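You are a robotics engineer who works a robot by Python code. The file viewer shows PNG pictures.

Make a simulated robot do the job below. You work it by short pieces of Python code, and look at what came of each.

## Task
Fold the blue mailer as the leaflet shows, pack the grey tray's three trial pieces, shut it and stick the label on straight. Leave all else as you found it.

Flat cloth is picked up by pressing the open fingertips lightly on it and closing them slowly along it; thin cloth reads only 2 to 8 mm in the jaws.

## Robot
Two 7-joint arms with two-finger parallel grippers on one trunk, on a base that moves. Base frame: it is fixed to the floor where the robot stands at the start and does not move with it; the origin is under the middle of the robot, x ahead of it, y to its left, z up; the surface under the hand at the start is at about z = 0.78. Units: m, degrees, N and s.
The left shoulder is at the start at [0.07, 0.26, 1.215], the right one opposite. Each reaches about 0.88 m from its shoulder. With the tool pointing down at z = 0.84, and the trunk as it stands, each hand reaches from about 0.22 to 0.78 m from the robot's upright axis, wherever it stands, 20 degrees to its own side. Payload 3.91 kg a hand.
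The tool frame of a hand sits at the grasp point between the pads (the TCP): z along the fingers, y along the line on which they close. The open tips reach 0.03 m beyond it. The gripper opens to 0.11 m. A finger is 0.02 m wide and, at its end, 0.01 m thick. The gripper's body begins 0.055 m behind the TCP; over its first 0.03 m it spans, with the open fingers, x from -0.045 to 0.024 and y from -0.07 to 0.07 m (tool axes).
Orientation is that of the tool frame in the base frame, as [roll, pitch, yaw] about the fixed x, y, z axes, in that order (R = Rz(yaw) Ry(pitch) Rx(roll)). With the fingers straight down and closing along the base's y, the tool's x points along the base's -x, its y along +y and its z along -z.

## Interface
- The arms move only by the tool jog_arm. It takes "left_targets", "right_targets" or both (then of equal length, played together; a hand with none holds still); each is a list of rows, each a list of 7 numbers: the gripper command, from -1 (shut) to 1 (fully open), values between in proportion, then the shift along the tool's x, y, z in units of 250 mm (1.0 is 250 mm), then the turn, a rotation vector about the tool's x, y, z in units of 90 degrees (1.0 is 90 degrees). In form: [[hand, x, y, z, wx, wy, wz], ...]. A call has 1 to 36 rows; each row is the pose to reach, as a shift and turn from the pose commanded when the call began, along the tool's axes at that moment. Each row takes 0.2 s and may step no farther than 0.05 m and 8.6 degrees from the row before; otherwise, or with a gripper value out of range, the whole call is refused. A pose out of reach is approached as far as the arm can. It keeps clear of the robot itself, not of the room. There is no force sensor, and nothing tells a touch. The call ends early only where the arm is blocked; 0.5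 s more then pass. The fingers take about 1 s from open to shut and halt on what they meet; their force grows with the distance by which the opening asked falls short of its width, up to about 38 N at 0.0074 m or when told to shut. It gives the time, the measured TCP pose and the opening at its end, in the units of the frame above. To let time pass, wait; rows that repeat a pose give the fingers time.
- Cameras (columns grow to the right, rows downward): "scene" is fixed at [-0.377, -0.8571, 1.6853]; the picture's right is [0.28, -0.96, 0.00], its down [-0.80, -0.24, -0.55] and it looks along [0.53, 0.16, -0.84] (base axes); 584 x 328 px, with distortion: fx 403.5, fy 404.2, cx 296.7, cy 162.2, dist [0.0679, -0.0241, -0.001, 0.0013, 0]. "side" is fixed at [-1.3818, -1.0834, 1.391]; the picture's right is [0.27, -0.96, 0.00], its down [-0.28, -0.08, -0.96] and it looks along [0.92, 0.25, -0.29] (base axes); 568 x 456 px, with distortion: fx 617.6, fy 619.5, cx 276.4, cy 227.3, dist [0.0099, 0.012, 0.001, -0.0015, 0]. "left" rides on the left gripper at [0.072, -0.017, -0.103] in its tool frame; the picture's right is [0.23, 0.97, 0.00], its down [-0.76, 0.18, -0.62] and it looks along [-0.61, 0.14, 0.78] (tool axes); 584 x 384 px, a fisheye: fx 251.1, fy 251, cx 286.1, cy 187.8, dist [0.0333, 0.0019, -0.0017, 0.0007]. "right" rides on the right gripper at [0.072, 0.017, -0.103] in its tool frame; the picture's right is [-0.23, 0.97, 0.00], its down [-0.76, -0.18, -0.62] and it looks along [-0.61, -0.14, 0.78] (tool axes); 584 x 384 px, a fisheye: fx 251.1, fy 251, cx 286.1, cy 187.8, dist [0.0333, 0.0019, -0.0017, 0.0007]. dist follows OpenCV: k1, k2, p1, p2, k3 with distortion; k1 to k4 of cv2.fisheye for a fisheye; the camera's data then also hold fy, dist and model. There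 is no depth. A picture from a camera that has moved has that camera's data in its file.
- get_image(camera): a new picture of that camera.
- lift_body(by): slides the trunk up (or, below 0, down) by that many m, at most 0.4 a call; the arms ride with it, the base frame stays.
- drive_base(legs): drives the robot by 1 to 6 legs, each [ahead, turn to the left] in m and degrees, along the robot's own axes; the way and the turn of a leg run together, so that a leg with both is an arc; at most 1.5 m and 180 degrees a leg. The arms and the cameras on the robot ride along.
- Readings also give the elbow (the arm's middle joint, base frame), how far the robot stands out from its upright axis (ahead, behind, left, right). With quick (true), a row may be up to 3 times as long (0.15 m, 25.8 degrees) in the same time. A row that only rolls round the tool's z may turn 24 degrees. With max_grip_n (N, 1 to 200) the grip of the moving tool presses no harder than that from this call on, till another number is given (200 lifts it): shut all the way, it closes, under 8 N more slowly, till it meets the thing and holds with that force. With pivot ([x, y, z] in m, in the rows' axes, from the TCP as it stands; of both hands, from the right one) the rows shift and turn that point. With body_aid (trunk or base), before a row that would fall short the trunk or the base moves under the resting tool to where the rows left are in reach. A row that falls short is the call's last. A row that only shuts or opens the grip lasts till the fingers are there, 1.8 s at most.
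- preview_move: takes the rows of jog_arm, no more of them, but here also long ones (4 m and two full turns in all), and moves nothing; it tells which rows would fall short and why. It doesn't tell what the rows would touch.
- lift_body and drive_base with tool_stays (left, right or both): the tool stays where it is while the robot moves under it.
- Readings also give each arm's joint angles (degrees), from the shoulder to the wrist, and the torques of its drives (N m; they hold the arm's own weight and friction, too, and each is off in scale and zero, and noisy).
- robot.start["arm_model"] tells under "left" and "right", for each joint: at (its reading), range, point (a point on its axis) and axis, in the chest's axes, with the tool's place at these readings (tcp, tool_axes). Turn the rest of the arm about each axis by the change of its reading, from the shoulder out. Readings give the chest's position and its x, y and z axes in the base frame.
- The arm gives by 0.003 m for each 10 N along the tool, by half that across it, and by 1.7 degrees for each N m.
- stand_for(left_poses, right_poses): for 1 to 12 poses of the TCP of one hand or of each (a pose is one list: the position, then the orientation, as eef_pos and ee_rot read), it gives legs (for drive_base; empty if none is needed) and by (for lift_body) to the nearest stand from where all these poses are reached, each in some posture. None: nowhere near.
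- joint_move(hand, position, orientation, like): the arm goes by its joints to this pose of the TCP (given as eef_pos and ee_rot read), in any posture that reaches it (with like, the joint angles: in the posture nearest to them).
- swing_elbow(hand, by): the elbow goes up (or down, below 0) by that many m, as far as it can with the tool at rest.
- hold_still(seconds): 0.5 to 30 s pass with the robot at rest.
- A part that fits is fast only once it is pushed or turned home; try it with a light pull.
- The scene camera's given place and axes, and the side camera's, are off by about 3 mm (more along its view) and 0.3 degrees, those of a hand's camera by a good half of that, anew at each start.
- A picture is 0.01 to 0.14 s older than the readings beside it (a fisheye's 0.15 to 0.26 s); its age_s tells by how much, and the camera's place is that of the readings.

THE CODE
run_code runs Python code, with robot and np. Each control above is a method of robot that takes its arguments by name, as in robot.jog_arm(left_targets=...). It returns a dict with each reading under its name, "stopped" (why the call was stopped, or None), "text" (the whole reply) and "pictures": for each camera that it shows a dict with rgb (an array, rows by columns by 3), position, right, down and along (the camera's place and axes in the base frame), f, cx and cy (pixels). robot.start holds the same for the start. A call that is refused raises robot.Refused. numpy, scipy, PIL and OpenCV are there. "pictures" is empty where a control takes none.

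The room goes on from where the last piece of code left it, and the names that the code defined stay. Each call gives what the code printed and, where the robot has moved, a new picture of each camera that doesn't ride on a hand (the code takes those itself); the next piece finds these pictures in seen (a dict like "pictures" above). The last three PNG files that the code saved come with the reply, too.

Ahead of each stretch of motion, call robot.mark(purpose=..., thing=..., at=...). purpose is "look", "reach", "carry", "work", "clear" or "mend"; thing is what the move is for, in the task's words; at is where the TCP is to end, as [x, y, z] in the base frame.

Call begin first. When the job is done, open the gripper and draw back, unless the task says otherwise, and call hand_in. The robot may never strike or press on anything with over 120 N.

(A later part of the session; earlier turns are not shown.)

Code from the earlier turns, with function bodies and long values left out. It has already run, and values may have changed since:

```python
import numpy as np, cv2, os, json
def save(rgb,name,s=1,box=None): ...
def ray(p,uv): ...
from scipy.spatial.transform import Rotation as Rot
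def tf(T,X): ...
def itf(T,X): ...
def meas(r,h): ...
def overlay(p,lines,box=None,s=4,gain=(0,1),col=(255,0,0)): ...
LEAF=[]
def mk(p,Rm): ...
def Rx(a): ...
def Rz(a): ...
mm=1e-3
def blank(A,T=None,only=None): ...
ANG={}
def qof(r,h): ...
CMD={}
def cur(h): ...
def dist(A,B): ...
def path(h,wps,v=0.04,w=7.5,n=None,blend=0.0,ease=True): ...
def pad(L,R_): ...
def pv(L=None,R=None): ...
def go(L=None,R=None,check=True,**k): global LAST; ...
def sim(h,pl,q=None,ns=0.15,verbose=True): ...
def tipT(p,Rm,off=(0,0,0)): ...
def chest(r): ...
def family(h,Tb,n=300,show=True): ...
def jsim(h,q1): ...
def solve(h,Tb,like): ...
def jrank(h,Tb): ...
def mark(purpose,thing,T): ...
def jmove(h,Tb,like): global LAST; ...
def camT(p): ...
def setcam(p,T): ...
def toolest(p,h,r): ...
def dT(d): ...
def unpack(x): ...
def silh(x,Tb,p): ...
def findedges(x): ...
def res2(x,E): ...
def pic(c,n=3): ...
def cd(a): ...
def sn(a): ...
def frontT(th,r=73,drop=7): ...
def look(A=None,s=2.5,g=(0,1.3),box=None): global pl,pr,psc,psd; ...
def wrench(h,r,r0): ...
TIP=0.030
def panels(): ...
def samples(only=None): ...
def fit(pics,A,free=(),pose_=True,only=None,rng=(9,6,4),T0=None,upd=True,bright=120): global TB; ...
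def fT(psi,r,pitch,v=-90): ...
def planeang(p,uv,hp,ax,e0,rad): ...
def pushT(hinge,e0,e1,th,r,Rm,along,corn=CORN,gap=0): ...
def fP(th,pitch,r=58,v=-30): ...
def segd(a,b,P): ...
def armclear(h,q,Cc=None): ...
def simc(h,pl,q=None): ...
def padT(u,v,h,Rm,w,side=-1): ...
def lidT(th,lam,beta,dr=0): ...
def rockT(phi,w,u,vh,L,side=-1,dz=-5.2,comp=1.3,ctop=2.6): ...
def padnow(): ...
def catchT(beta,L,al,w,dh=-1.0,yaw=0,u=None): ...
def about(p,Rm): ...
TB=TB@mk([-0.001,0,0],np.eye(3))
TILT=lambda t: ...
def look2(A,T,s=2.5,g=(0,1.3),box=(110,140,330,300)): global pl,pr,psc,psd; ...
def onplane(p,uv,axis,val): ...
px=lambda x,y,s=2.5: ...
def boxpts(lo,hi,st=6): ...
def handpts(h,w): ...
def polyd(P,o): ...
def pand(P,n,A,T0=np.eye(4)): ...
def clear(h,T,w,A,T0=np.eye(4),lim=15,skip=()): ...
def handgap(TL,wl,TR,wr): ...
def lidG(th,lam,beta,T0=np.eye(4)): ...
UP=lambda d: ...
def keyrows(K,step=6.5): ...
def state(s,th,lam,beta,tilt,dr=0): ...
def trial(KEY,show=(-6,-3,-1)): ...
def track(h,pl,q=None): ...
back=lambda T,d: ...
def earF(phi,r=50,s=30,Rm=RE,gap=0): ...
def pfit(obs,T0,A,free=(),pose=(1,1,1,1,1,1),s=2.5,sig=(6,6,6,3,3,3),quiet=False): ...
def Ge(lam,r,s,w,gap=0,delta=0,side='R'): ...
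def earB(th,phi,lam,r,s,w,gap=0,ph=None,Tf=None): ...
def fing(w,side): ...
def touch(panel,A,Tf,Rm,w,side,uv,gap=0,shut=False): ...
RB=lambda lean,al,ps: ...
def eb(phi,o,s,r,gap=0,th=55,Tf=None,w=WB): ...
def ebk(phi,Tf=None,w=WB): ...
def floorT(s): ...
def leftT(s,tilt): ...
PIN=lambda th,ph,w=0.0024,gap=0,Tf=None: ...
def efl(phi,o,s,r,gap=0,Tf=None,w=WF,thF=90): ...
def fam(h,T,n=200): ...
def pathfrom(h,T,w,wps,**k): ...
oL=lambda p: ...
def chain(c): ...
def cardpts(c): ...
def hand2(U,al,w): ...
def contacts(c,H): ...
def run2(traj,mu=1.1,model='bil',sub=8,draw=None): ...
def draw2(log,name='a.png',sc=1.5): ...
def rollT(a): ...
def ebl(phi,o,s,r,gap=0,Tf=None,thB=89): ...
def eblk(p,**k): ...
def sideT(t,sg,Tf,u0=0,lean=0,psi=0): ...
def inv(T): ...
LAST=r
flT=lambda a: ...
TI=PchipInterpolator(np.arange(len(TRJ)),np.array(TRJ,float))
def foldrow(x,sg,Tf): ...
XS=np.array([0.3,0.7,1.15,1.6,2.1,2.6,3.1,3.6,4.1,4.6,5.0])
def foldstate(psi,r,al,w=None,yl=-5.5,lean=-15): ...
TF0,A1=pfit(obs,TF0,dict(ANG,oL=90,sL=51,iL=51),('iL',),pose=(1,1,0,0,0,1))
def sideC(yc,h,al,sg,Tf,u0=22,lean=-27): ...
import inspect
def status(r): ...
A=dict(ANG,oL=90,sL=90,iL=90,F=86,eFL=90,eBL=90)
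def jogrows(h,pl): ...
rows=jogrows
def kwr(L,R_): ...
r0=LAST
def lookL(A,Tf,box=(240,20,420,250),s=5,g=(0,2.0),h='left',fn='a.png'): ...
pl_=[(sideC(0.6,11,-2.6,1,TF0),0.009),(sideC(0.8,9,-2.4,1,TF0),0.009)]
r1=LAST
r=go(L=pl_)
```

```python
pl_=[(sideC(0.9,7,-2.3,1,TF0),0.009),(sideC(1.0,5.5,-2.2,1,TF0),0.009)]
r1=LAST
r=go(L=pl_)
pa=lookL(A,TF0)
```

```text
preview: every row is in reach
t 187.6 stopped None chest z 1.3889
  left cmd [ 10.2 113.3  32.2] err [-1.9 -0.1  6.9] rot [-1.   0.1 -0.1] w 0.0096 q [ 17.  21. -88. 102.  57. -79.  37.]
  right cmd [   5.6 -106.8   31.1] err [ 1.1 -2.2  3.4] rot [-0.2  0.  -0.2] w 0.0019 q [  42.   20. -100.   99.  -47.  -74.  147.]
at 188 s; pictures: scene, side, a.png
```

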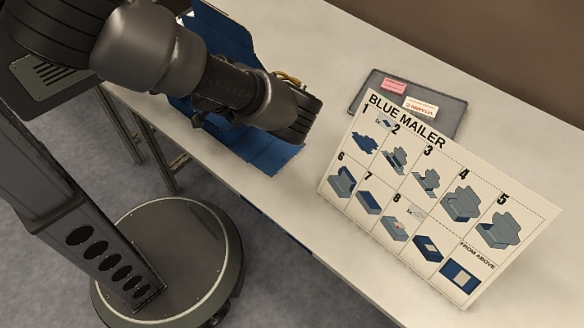

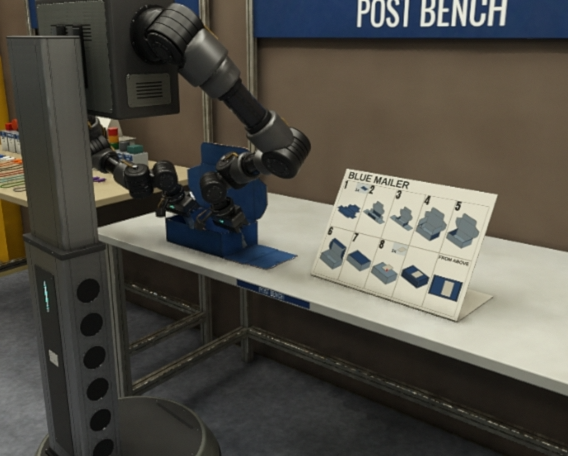

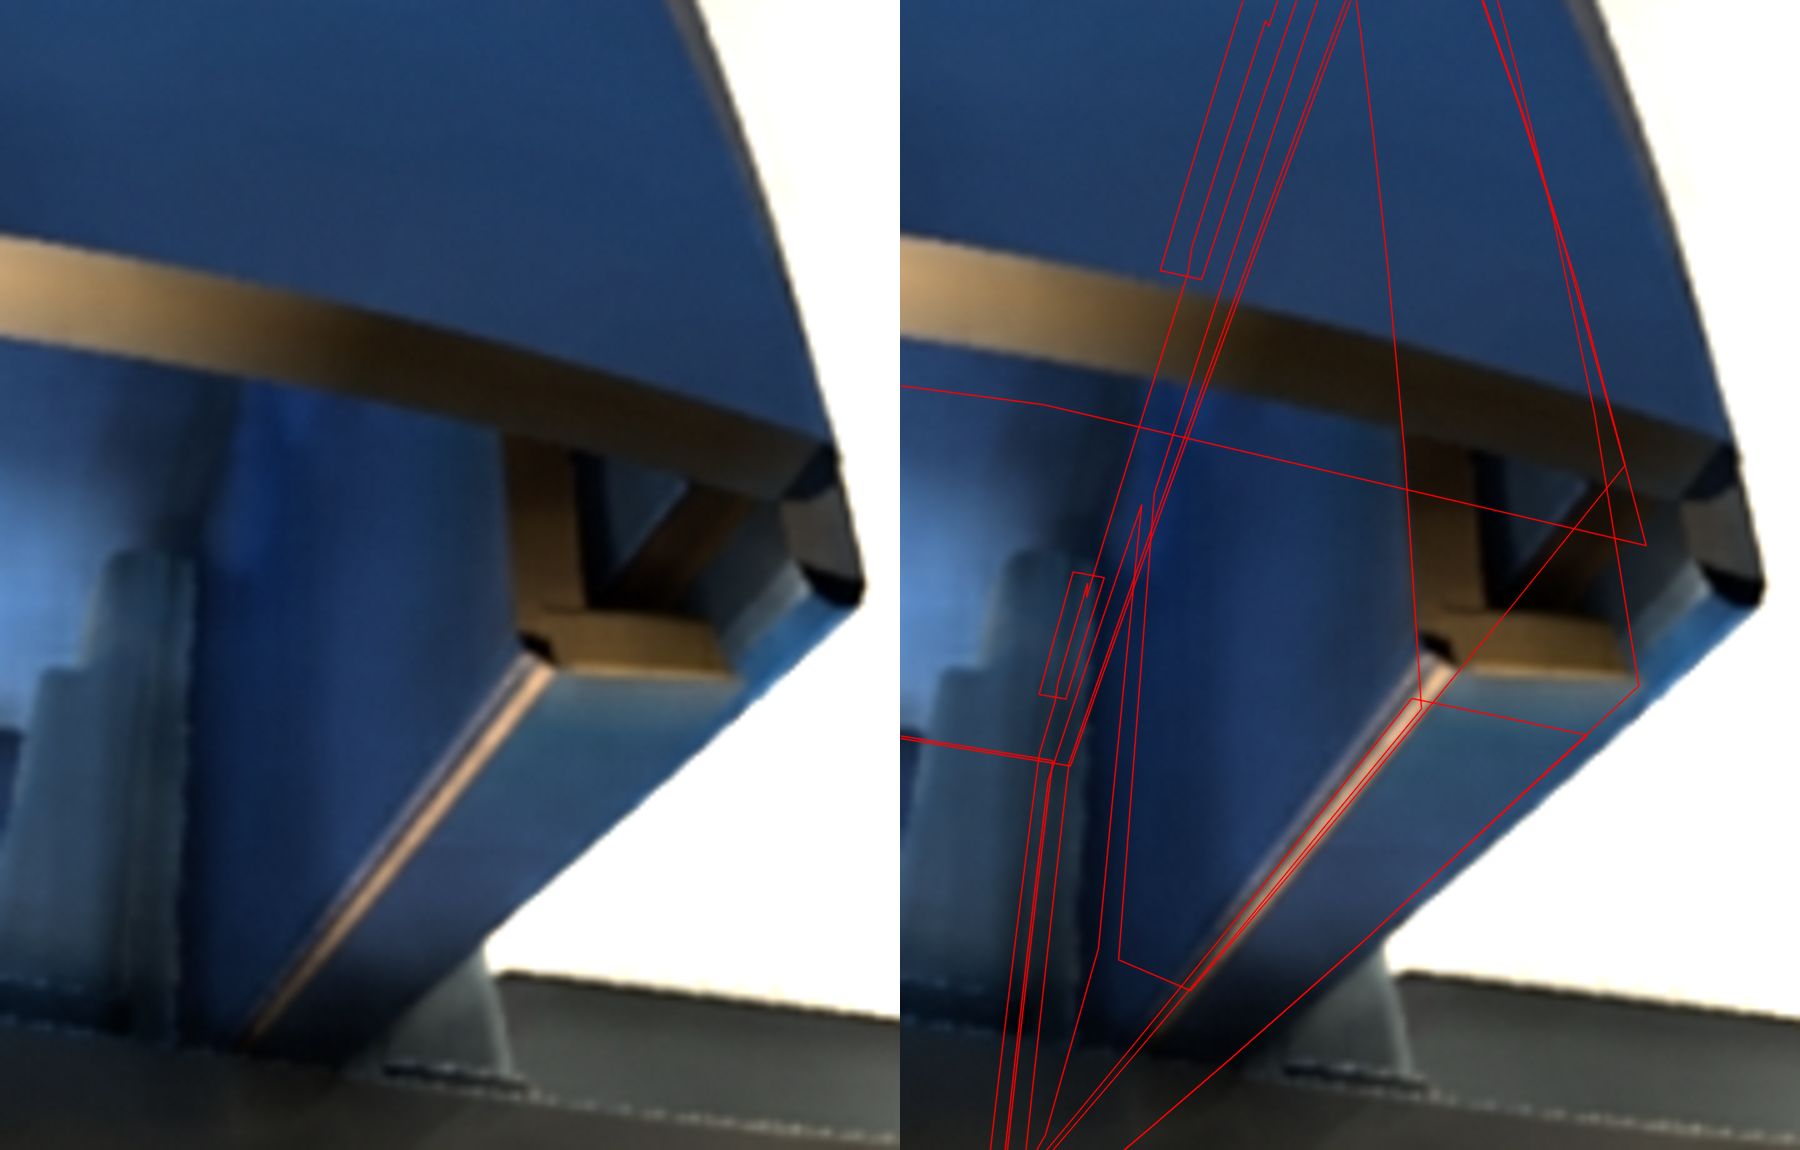

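```python
Tm=meas(LAST,'left')
def pxa(x,y,s=5,o=(240,20)): return ((x+.5)/s-.5+o[0],(y+.5)/s-.5+o[1])
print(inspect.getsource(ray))
for q in [(240,1050),(335,1068),(60,1020),(800,1130)]:
    d=ray(pa,np.array([pxa(*q)])); d=np.array(d).reshape(-1,3)[-1]; o=np.array(pa['position'])
    ot=itf(Tm,o[None])[0]*1e3; dt=Tm[:3,:3].T@d
    print(q,'tool pt at z=-54',(ot+dt*(-54-ot[2])/dt[2]).round(1),'at x=24',(ot+dt*(24-ot[0])/dt[0]).round(1))
    ob=itf(TB@TF0,o[None])[0]*1e3; db=(TB@TF0)[:3,:3].T@d
    X=ob+db*(80.1-ob[2])/db[2]; print('   on h=80.1',X.round(1),'tool',(itf(Tm,tf(TB@TF0,X[None]*mm))[0]*1e3).round(1))
print('cam',ob)
for nm,q in dict(stripIn=(556,668),stripOut=(742,682),outTop=(862,600),outTopIn=(805,572),innerTop=(520,648)).items():
    d=ray(pa,np.array([pxa(*q)])); d=np.array(d).reshape(-1,3)[-1]; db=(TB@TF0)[:3,:3].T@d
    for u in(-73,-76.5): print(nm,u,(ob+db*(u-ob[0])/db[0]).round(1),end='  ')
    print()
save(overlay(pa,[],None,2.5,(0,1.6)),'a.png')
```

```text
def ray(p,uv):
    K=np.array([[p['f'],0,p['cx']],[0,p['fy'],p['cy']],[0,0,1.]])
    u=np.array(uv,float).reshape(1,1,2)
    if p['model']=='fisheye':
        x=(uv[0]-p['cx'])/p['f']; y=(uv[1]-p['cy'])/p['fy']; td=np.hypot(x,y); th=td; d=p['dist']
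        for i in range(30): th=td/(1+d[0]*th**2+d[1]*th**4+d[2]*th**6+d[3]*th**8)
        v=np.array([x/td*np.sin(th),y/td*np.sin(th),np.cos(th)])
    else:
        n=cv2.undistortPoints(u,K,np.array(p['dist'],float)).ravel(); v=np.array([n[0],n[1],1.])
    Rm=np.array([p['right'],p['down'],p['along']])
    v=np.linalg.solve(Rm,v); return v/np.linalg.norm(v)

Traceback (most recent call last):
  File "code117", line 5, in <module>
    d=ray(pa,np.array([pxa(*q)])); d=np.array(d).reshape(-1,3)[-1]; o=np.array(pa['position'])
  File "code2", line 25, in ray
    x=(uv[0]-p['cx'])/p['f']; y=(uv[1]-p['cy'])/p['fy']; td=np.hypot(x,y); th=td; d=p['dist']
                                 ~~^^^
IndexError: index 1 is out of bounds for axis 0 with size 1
at 188 s; pictures: none, as the robot has not moved
```

```python
for q in [(240,1050),(335,1068),(60,1020),(800,1130)]:
    d=ray(pa,pxa(*q)); o=np.array(pa['position'])
    ot=itf(Tm,o[None])[0]*1e3; dt=Tm[:3,:3].T@d
    print(q,'tool pt at z=-54',(ot+dt*(-54-ot[2])/dt[2]).round(1),'at x=24',(ot+dt*(24-ot[0])/dt[0]).round(1))
    ob=itf(TB@TF0,o[None])[0]*1e3; db=(TB@TF0)[:3,:3].T@d
    X=ob+db*(80.1-ob[2])/db[2]; print('   on h=80.1',X.round(1),'tool',(itf(Tm,tf(TB@TF0,X[None]*mm))[0]*1e3).round(1))
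print('cam',ob)
for nm,q in dict(stripIn=(556,668),stripOut=(742,682),outTop=(862,600),outTopIn=(805,572),innerTop=(520,648)).items():
    d=ray(pa,pxa(*q)); db=(TB@TF0)[:3,:3].T@d
    for u in(-73,-76.5): print(nm,u,(ob+db*(u-ob[0])/db[0]).round(1),end='  ')
    print()
save(overlay(pa,[],None,2.5,(0,1.6)),'a.png')
```

```text
(240, 1050) tool pt at z=-54 [ 18.5  -3.1 -54. ] at x=24 [ 24.   -4.5 -59. ]
   on h=80.1 [-39.2 113.1  80.1] tool [ 22.1  -4.  -57.3]
(335, 1068) tool pt at z=-54 [ 18.2   2.6 -54. ] at x=24 [ 24.    0.5 -59.3]
   on h=80.1 [-38.  118.7  80.1] tool [ 21.1   1.6 -56.7]
(60, 1020) tool pt at z=-54 [ 18.7 -13.4 -54. ] at x=24 [ 24.  -13.7 -58.9]
   on h=80.1 [-40.2 103.5  80.1] tool [ 22.9 -13.6 -57.9]
(800, 1130) tool pt at z=-54 [ 17.7  35.2 -54. ] at x=24 [ 24.   29.1 -59.7]
   on h=80.1 [-34.4 151.8  80.1] tool [ 18.2  34.7 -54.5]
cam [-102.29902341  101.08298828   97.63911136]
stripIn -73 [-73.  115.5  76.5]  stripIn -76.5 [-76.5 113.8  79. ]  
stripOut -73 [-73.  122.4  75.4]  stripOut -76.5 [-76.5 119.8  78.1]  
outTop -73 [-73.  128.5  70.4]  outTop -76.5 [-76.5 125.2  73.6]  
outTopIn -73 [-73.  126.   69.8]  outTopIn -76.5 [-76.5 123.   73.2]  
innerTop -73 [-73.  114.3  76. ]  innerTop -76.5 [-76.5 112.8  78.6]
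at 188 s; pictures: a.png
```

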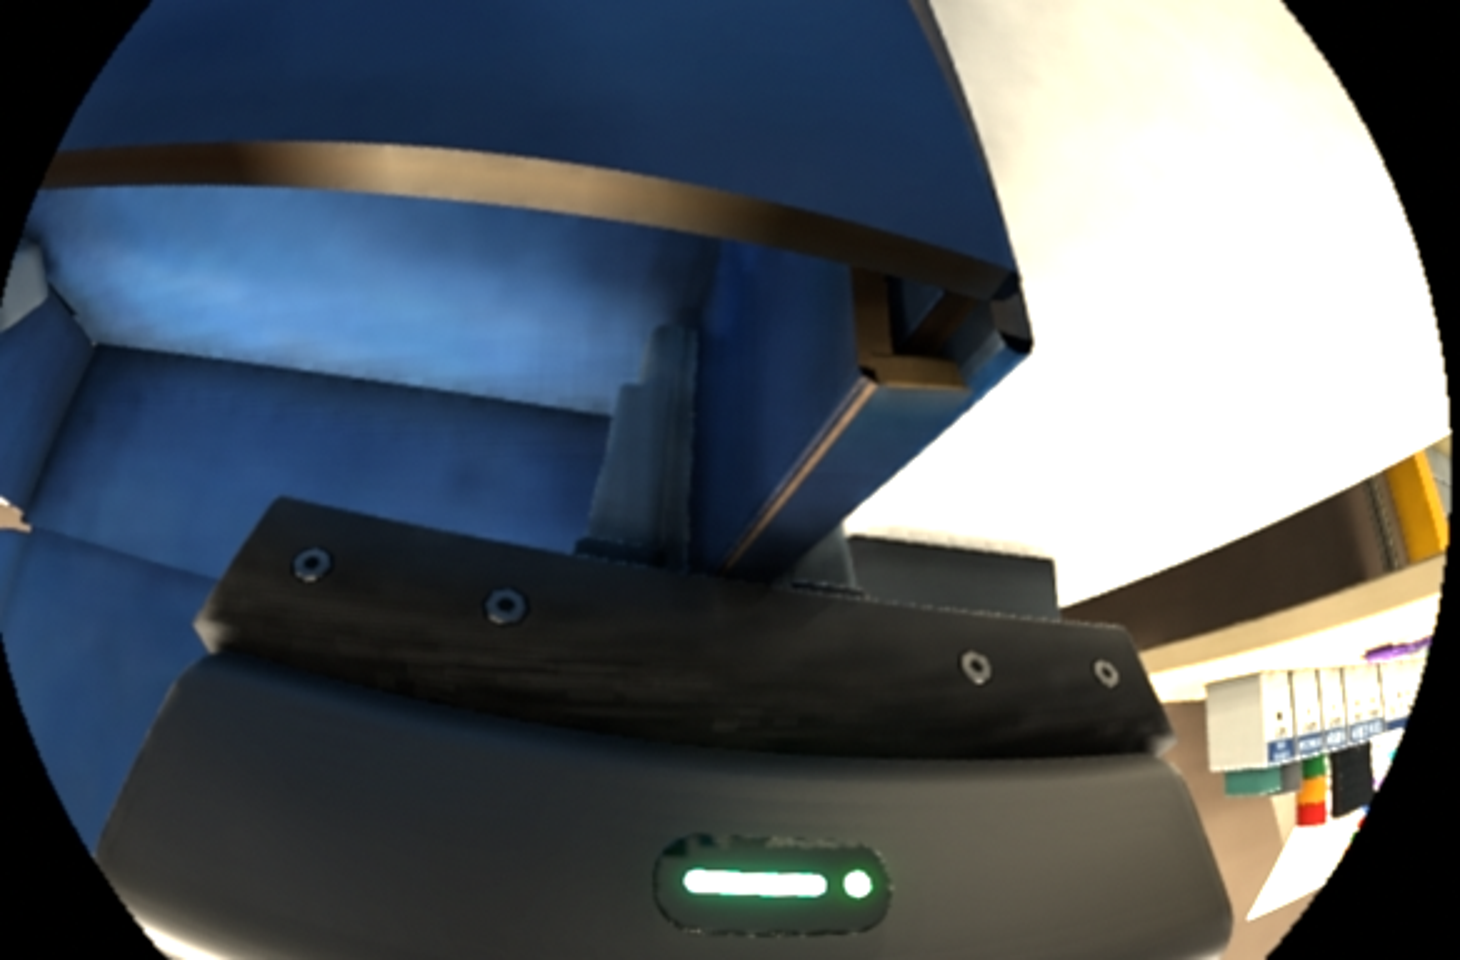

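```python
pl_=[(sideC(1.0,3.5,-2.2,1,TF0),0.009),(sideC(1.0,2,-2.2,1,TF0),0.009)]
r=go(L=pl_)
pa=lookL(A,TF0)
```

```text
preview: every row is in reach
t 188.3 stopped None chest z 1.3889
  left cmd [ 10.2 113.3  28.7] err [-1.1 -1.4  9.6] rot [-1.1  0.5  0.1] w 0.0095 q [ 16.  21. -87. 101.  56. -78.  37.]
  right cmd [   5.6 -106.8   31.1] err [ 1.2 -2.1  3.4] rot [-0.3  0.  -0.4] w 0.0019 q [  42.   20. -100.   99.  -46.  -74.  147.]
at 188 s; pictures: scene, side, a.png
```

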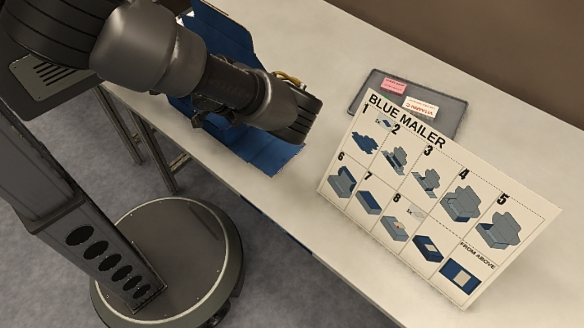

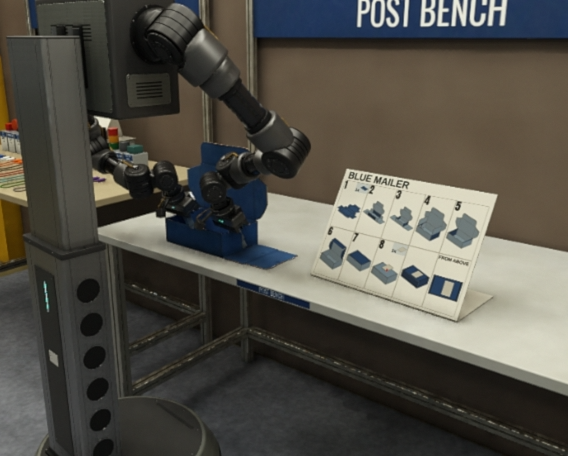

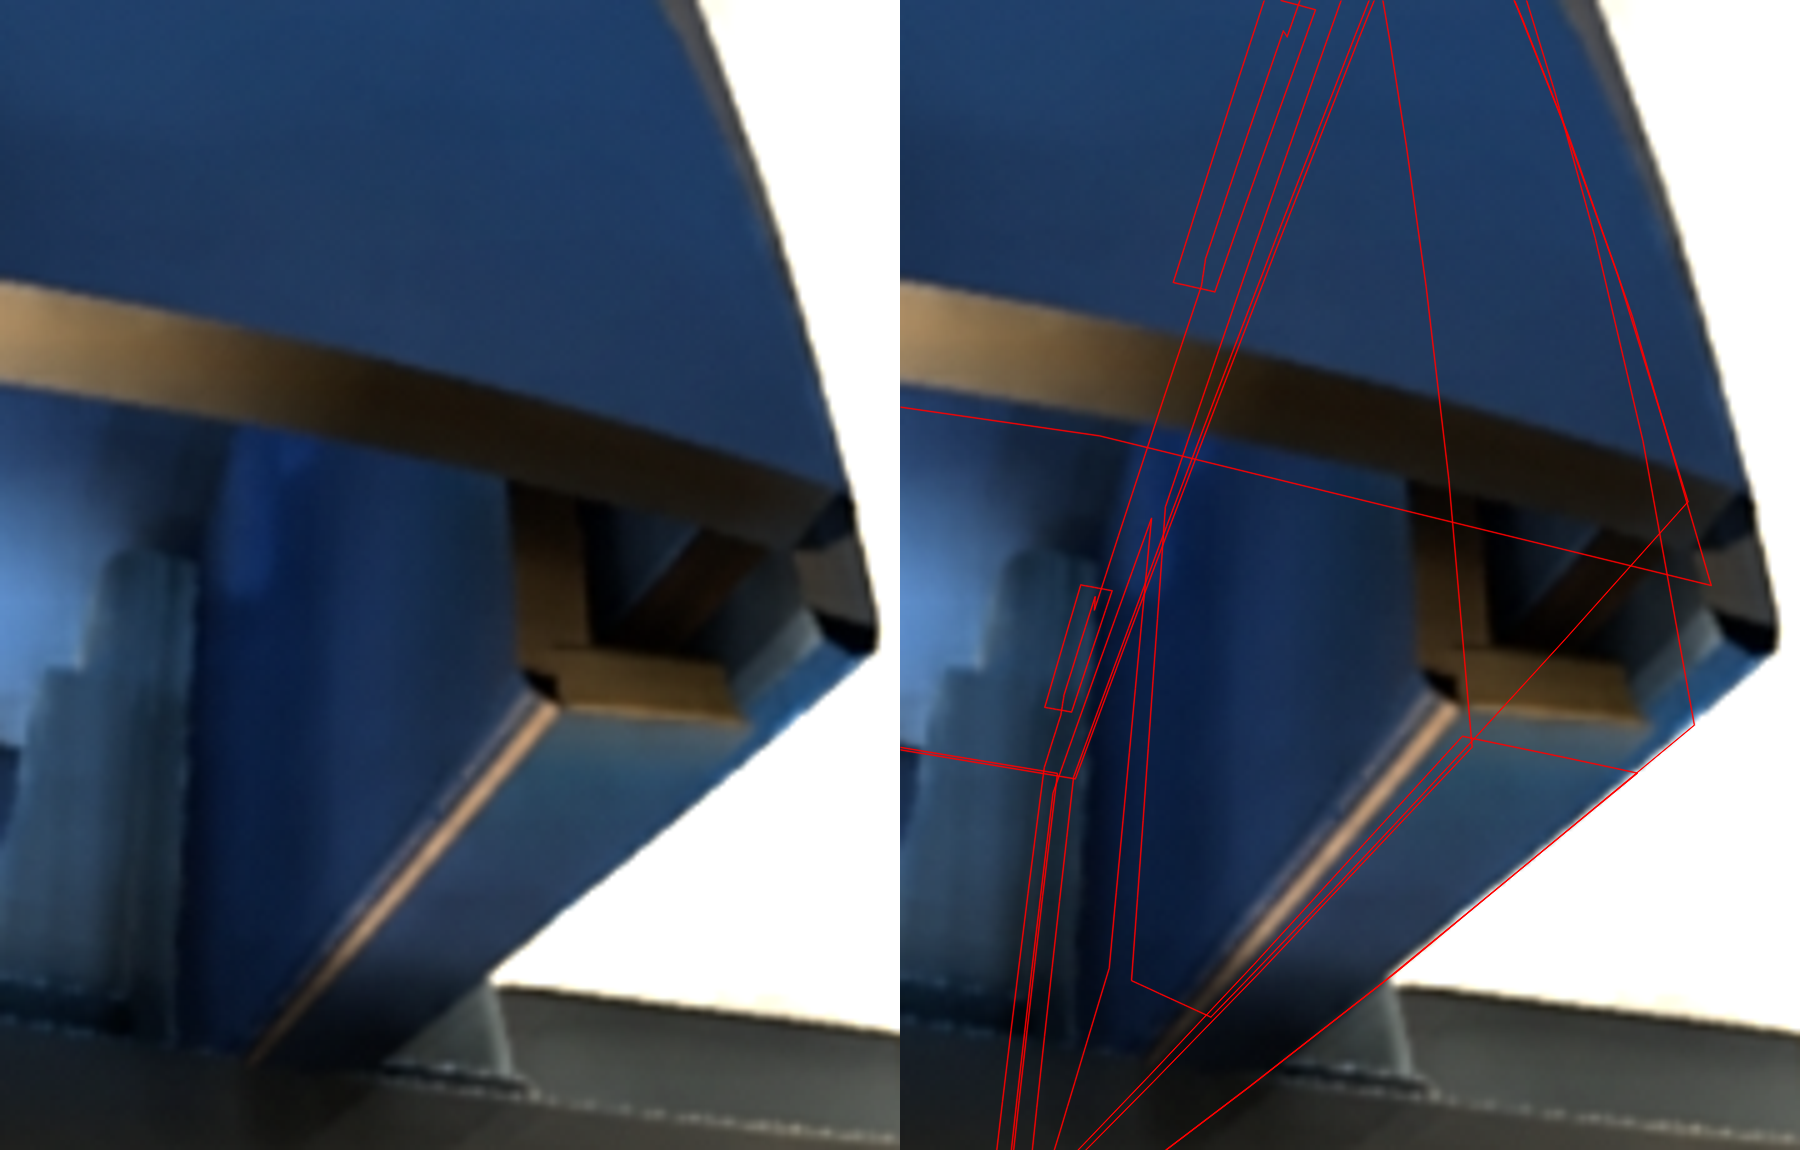

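```python
pl_=[(sideC(2.0,4,-1.2,1,TF0),0.02),(sideC(3.0,8,-0.5,1,TF0),0.024),(sideC(3.3,13,0,1,TF0),0.024),(sideC(3.5,19,0,1,TF0),0.024),(sideC(3.5,24,0,1,TF0),0.024)]
mark('work','left side wall: check that the tabs hold',pl_[-1][0])
r=go(L=pl_)
pa=lookL(A,TF0)
```

```text
preview: every row is in reach
t 189.8 stopped None chest z 1.389
  left cmd [ 10.2 111.9  50.7] err [-0.3  0.7  0.8] rot [ 0.1 -0.2 -0.1] w 0.0236 q [ 18.  22. -91. 104.  60. -80.  36.]
  right cmd [   5.6 -106.8   31.1] err [ 1.2 -2.1  3.4] rot [-0.2  0.1 -0.2] w 0.0019 q [  42.   20. -100.   99.  -47.  -74.  147.]
at 190 s; pictures: scene, side, a.png
```

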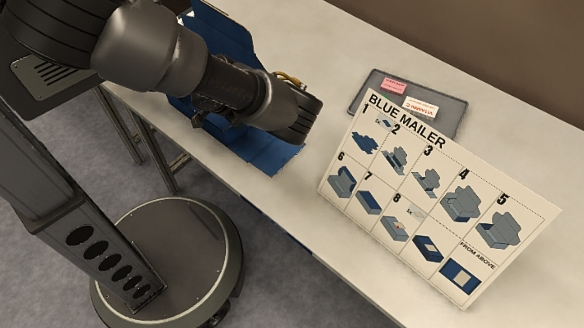

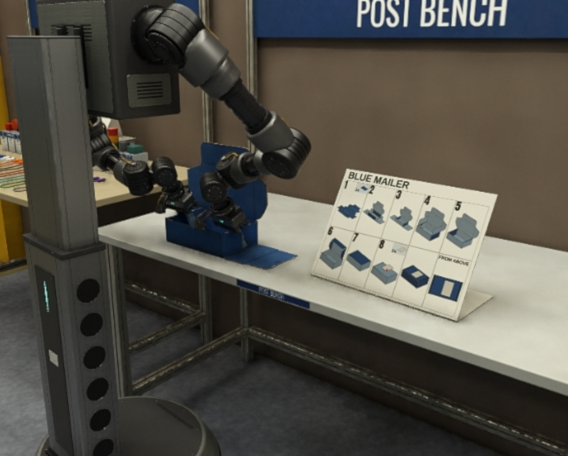

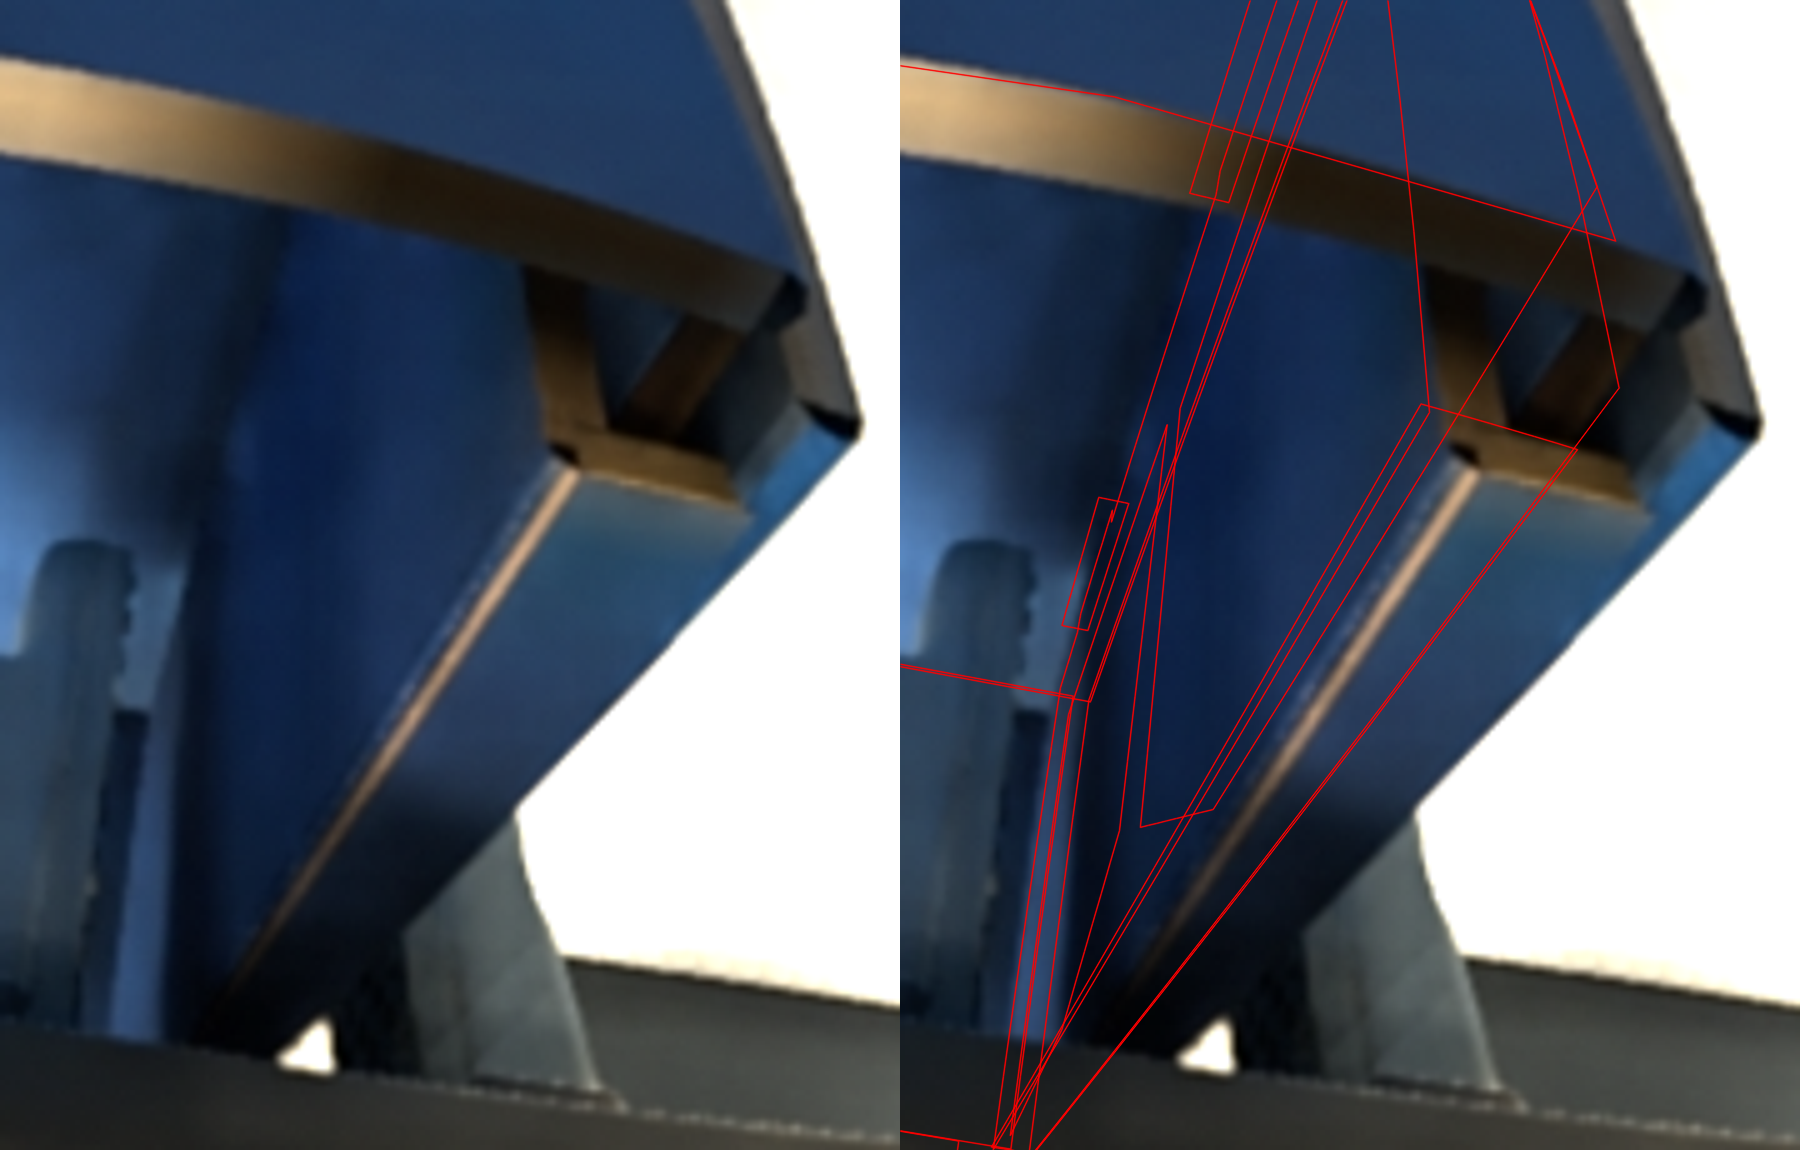

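```python
ANG.update(oL=89,sL=90,iL=90,eFL=90,eBL=90,F=88)
A=dict(ANG)
look2(A,TB@TF0,box=(110,100,330,300))
```

```text
at 190 s; pictures: a.png, b.png, c.png
```

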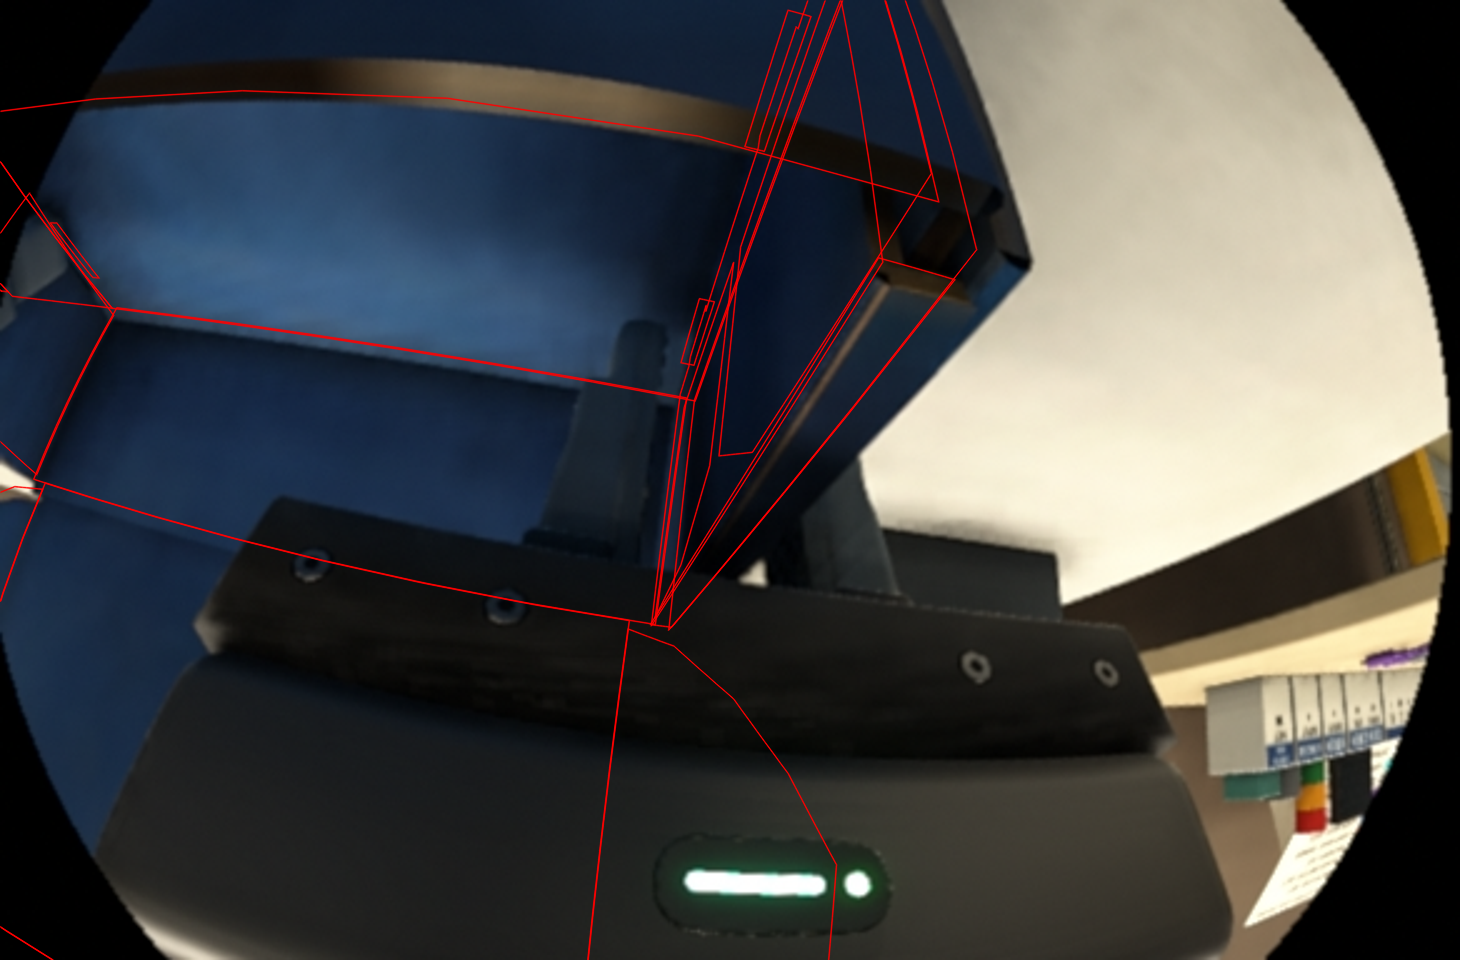

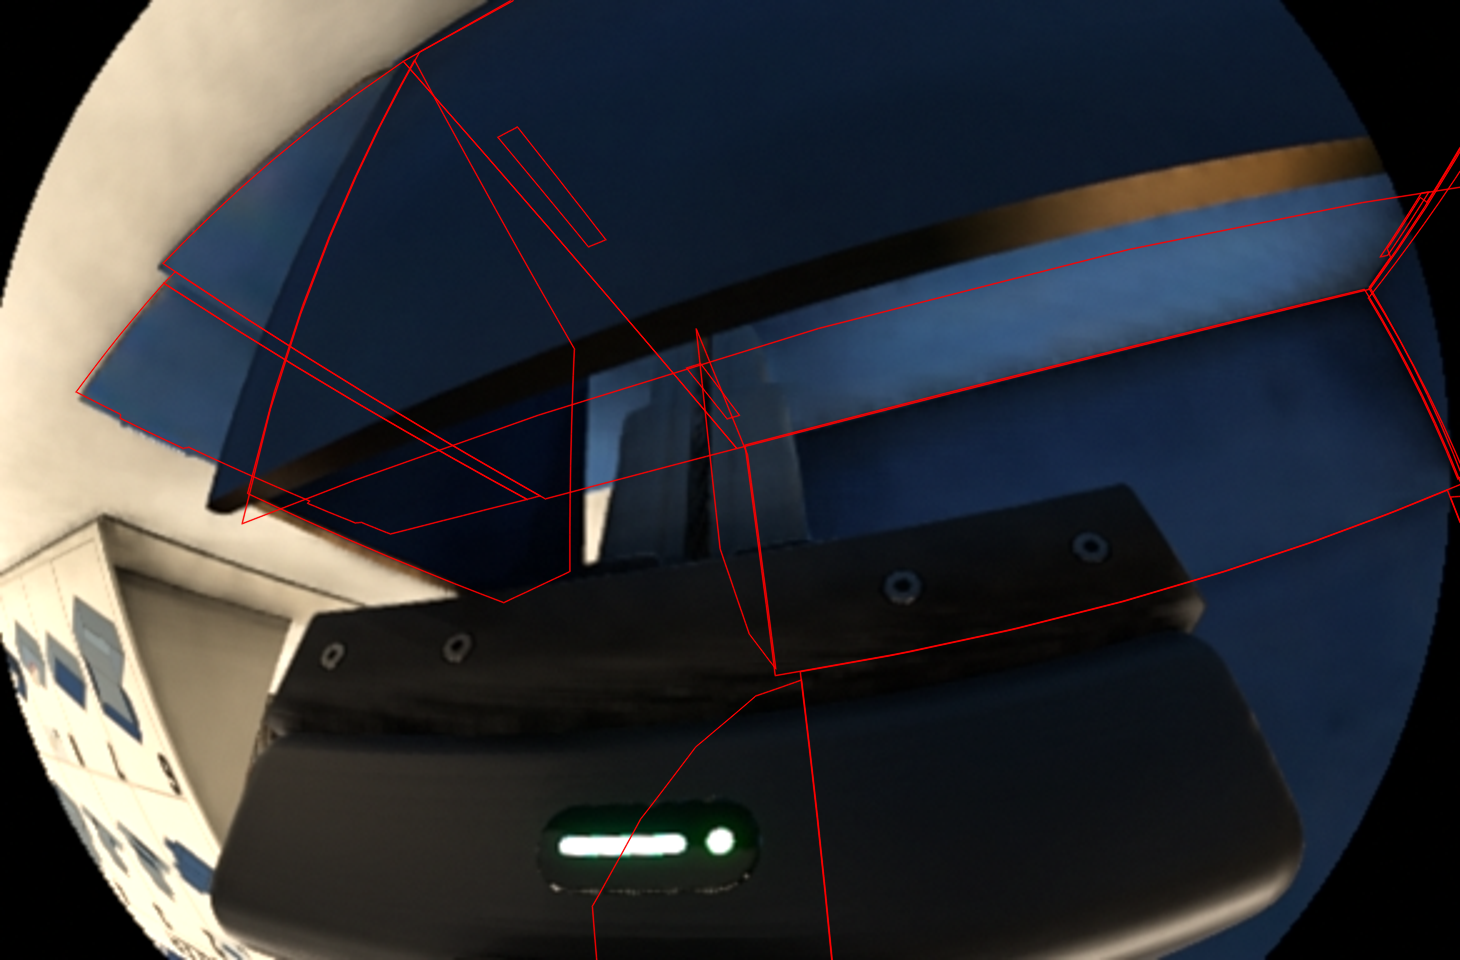

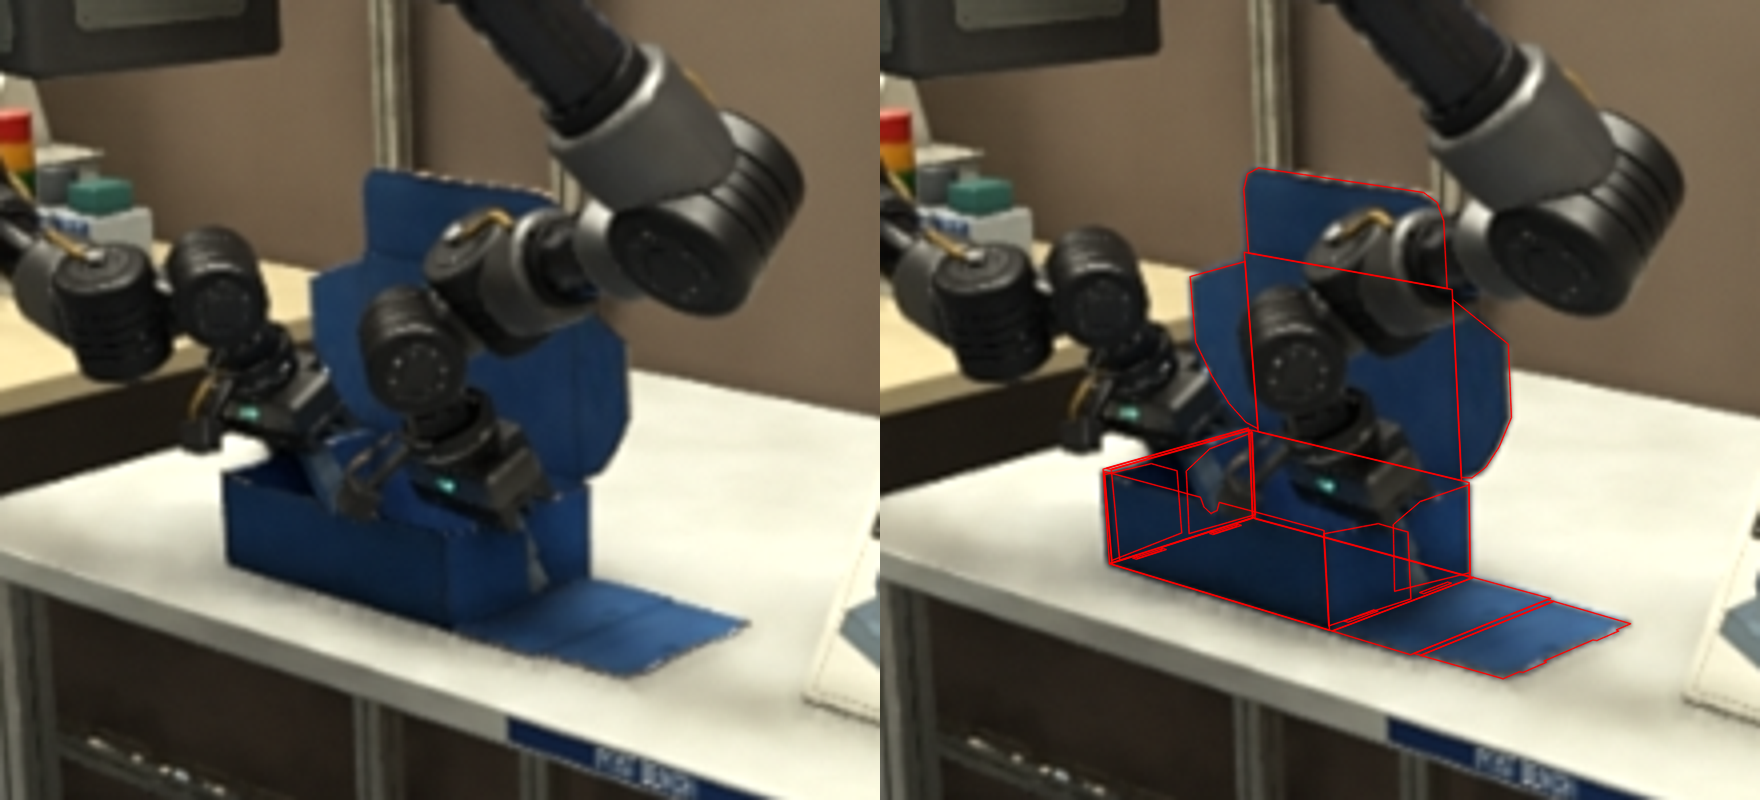

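```python
print(LEAF if np.ndim(LEAF)==0 else (itf(TB,np.array(LEAF))*1e3).round(0))
print((TF0[:3,3]*1e3).round(1),np.degrees(np.arctan2(TF0[1,0],TF0[0,0])).round(2))
HL=inv(TF0)@sideC(2.8,22,0,1,TF0)
def rollL(a,dv=0,du=0,yaw=0): return mk([du*mm,dv*mm,0],np.eye(3))@TF0@mk([0,0,0],Rz(yaw))@about([0,121.9,0.3],Rx(-a))
for dv in(0,40,80):
  for u0,ln in((0,-8),(-20,-14)):
    TR=rollL(10,dv)
    seq=[(sideT((-176,24,55,6),-1,TR,u0,ln),.006),(sideT((-178,-26,55,6),-1,TR,u0,ln),.006),(sideT((-149,-26,55,6),-1,TR,u0,ln),.006)]
    seq+=[(sideT(TI(x),-1,rollL(a,dv),u0,ln),TI(x)[3]*mm) for x,a in zip(XS,np.interp(XS,[0.7,4.1],[10,0]))]
    pre=path('right',[(TF0@tipT([10,-150,110],RB(-20,20,0)),.01),(seq[0][0],.006)])
    print(dv,u0,ln,len(pre),end=' '); track('right',pre+seq)
```

```text
[[ 126. -403.  266.]
 [ 108. -821.  265.]
 [ -40. -815.    4.]
 [ -24. -397.    6.]]
[ 1.5 -4.6  0. ] -0.11
0 0 -8 9 right end q [ 42.  52. -96.  97. -15.  15. 116.] min margin 23 max err 0.0 leaflet min 7 at 10
0 -20 -14 9 right end q [ 37.  55. -97. 102.  -6.   9. 114.] min margin 23 max err 0.0 leaflet min 30 at 10
40 0 -8 9 right end q [ 41.  48. -95.  99. -14.   9. 118.] min margin 23 max err 0.0 leaflet min 30 at 10
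40 -20 -14 9 right end q [ 36.  51. -96. 104.  -5.   3. 114.] min margin 23 max err 0.0 leaflet min 52 at 10
80 0 -8 9 right end q [ 40.  44. -95. 100. -14.   4. 119.] min margin 23 max err 0.0 leaflet min 49 at 10
80 -20 -14 9 right end q [ 36.  47. -96. 105.  -5.  -3. 115.] min margin 23 max err 0.0 leaflet min 78 at 10
at 190 s; pictures: none, as the robot has not moved
```

```python
ANG.update(F=86,eFR=80,B=88)
TLh=TF0@HL
def ebr(phi,rot,w,B=86,h=24,r=55,gap=0,lean=-27,Tf=None):
    return touch('eBR',dict(ANG,B=B,eBR=phi),TF0 if Tf is None else Tf,Rz(-rot)@RB(lean,0,0),w,-1,(76.5+h,-117-r),gap)
for rot,w,ln in((20,.04,-27),(30,.03,-27),(35,.024,-24)):
    T=ebr(148,rot,w,lean=ln); print(rot,w,(T[:3,3]*1e3).round(0),clear('right',T,w,dict(ANG,B=86,eBR=148),TF0,lim=15),handgap(TLh,.009,T,w))
    track('right',path('right',[(T,w)]))
print((cur('right')[:3,3]*1e3).round(1),(itf(TF0,tf(cur('right'),np.array([[0,0,TIP]])))*1e3).round(1))
```

```text
20 0.04 [ 39. -55.  55.] f+/B:9.7 f-/eBR:-0 body/lid:12.5 cam/F:11.3 28
right end q [ 29.  10. -73.  90. -61. -86. 146.] min margin 23 max err 0.0 leaflet min 158 at 0
30 0.03 [ 41. -58.  55.] f+/B:6.5 f-/eBR:-0 body/lid:2.7 13
right end q [ 25.   8. -65.  88. -57. -92. 144.] min margin 23 max err 0.0 leaflet min 152 at 0
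35 0.024 [ 43. -61.  56.] f+/B:6.7 f+/eBR:10.5 f-/eBR:-0 body/lid:-0.5 9
right end q [ 21.   6. -57.  87. -58. -94. 142.] min margin 21 max err 0.0 leaflet min 152 at 0
[   5.6 -106.8   31.1] [[  17.7 -104.3    4.4]]
at 190 s; pictures: none, as the robot has not moved
```

```python
ks=[(103,9,.008,8,58),(111,10,.014,14,58),(121,11,.021,19,57),(131,12,.028,22,56),(140,12,.033,24,55),(146,12,.036,24,55),(149,12,.036,24,55)]
Ra=[(ebr(p,ro,w,B=b,h=h,r=r_),w) for (p,ro,w,h,r_),b in zip(ks,np.linspace(89,86,7))]
for (T,w),k in zip(Ra,ks): print((T[:3,3]*1e3).round(0),clear('right',T,w,dict(ANG,B=87,eBR=k[0]),TF0,lim=10),handgap(TLh,.009,T,w))
La=[(TLh,0.006)]*len(Ra)
Ra=[(cur('right'),0.0)]*2+Ra; La=[(TLh,0.006)]*len(Ra)
mark('work','mailer back right ear: set the crease',Ra[-1][0])
r=go(La,Ra)
p_a=pic('left')
r=robot.hold_still(seconds=12); LAST=r
A=dict(ANG,eBR=149,B=86)
look2(A,TB@TF0,box=(110,100,330,300))
```

```text
[   8. -105.   38.] f+/table:6.7 f+/base:4 f+/eBR:3.6 f-/table:6.7 f-/base:4 f-/eBR:0.1 f-/oR:6.9 body/eFR:2.5 cam/F:6.6 92
[ 11. -95.  44.] f+/eBR:6.8 f-/eBR:0.2 body/eFR:6.8 81
[ 16. -84.  50.] f-/eBR:0.2 67
[ 22. -73.  53.] f-/eBR:0.2 56
[ 28. -65.  55.] f-/eBR:-0 49
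[ 33. -60.  55.] f-/eBR:-0.2 44
[ 35. -58.  55.] f-/eBR:-0.4 43
preview: every row is in reach
t 191.8 stopped None chest z 1.3882
  left cmd [ 10.2 112.6  48.7] err [0.4 0.7 0.2] rot [ 0.1 -0.1  0.3] w 0.0093 q [ 18.  22. -90. 104.  60. -80.  37.]
  right cmd [ 34.8 -58.3  55.3] err [ 0.5 -0.4  0.2] rot [-0.2 -0.1  0. ] w 0.036 q [ 33.  13. -80.  93. -58. -81. 142.]
at 204 s; pictures: scene, side, a.png, b.png, c.png
```

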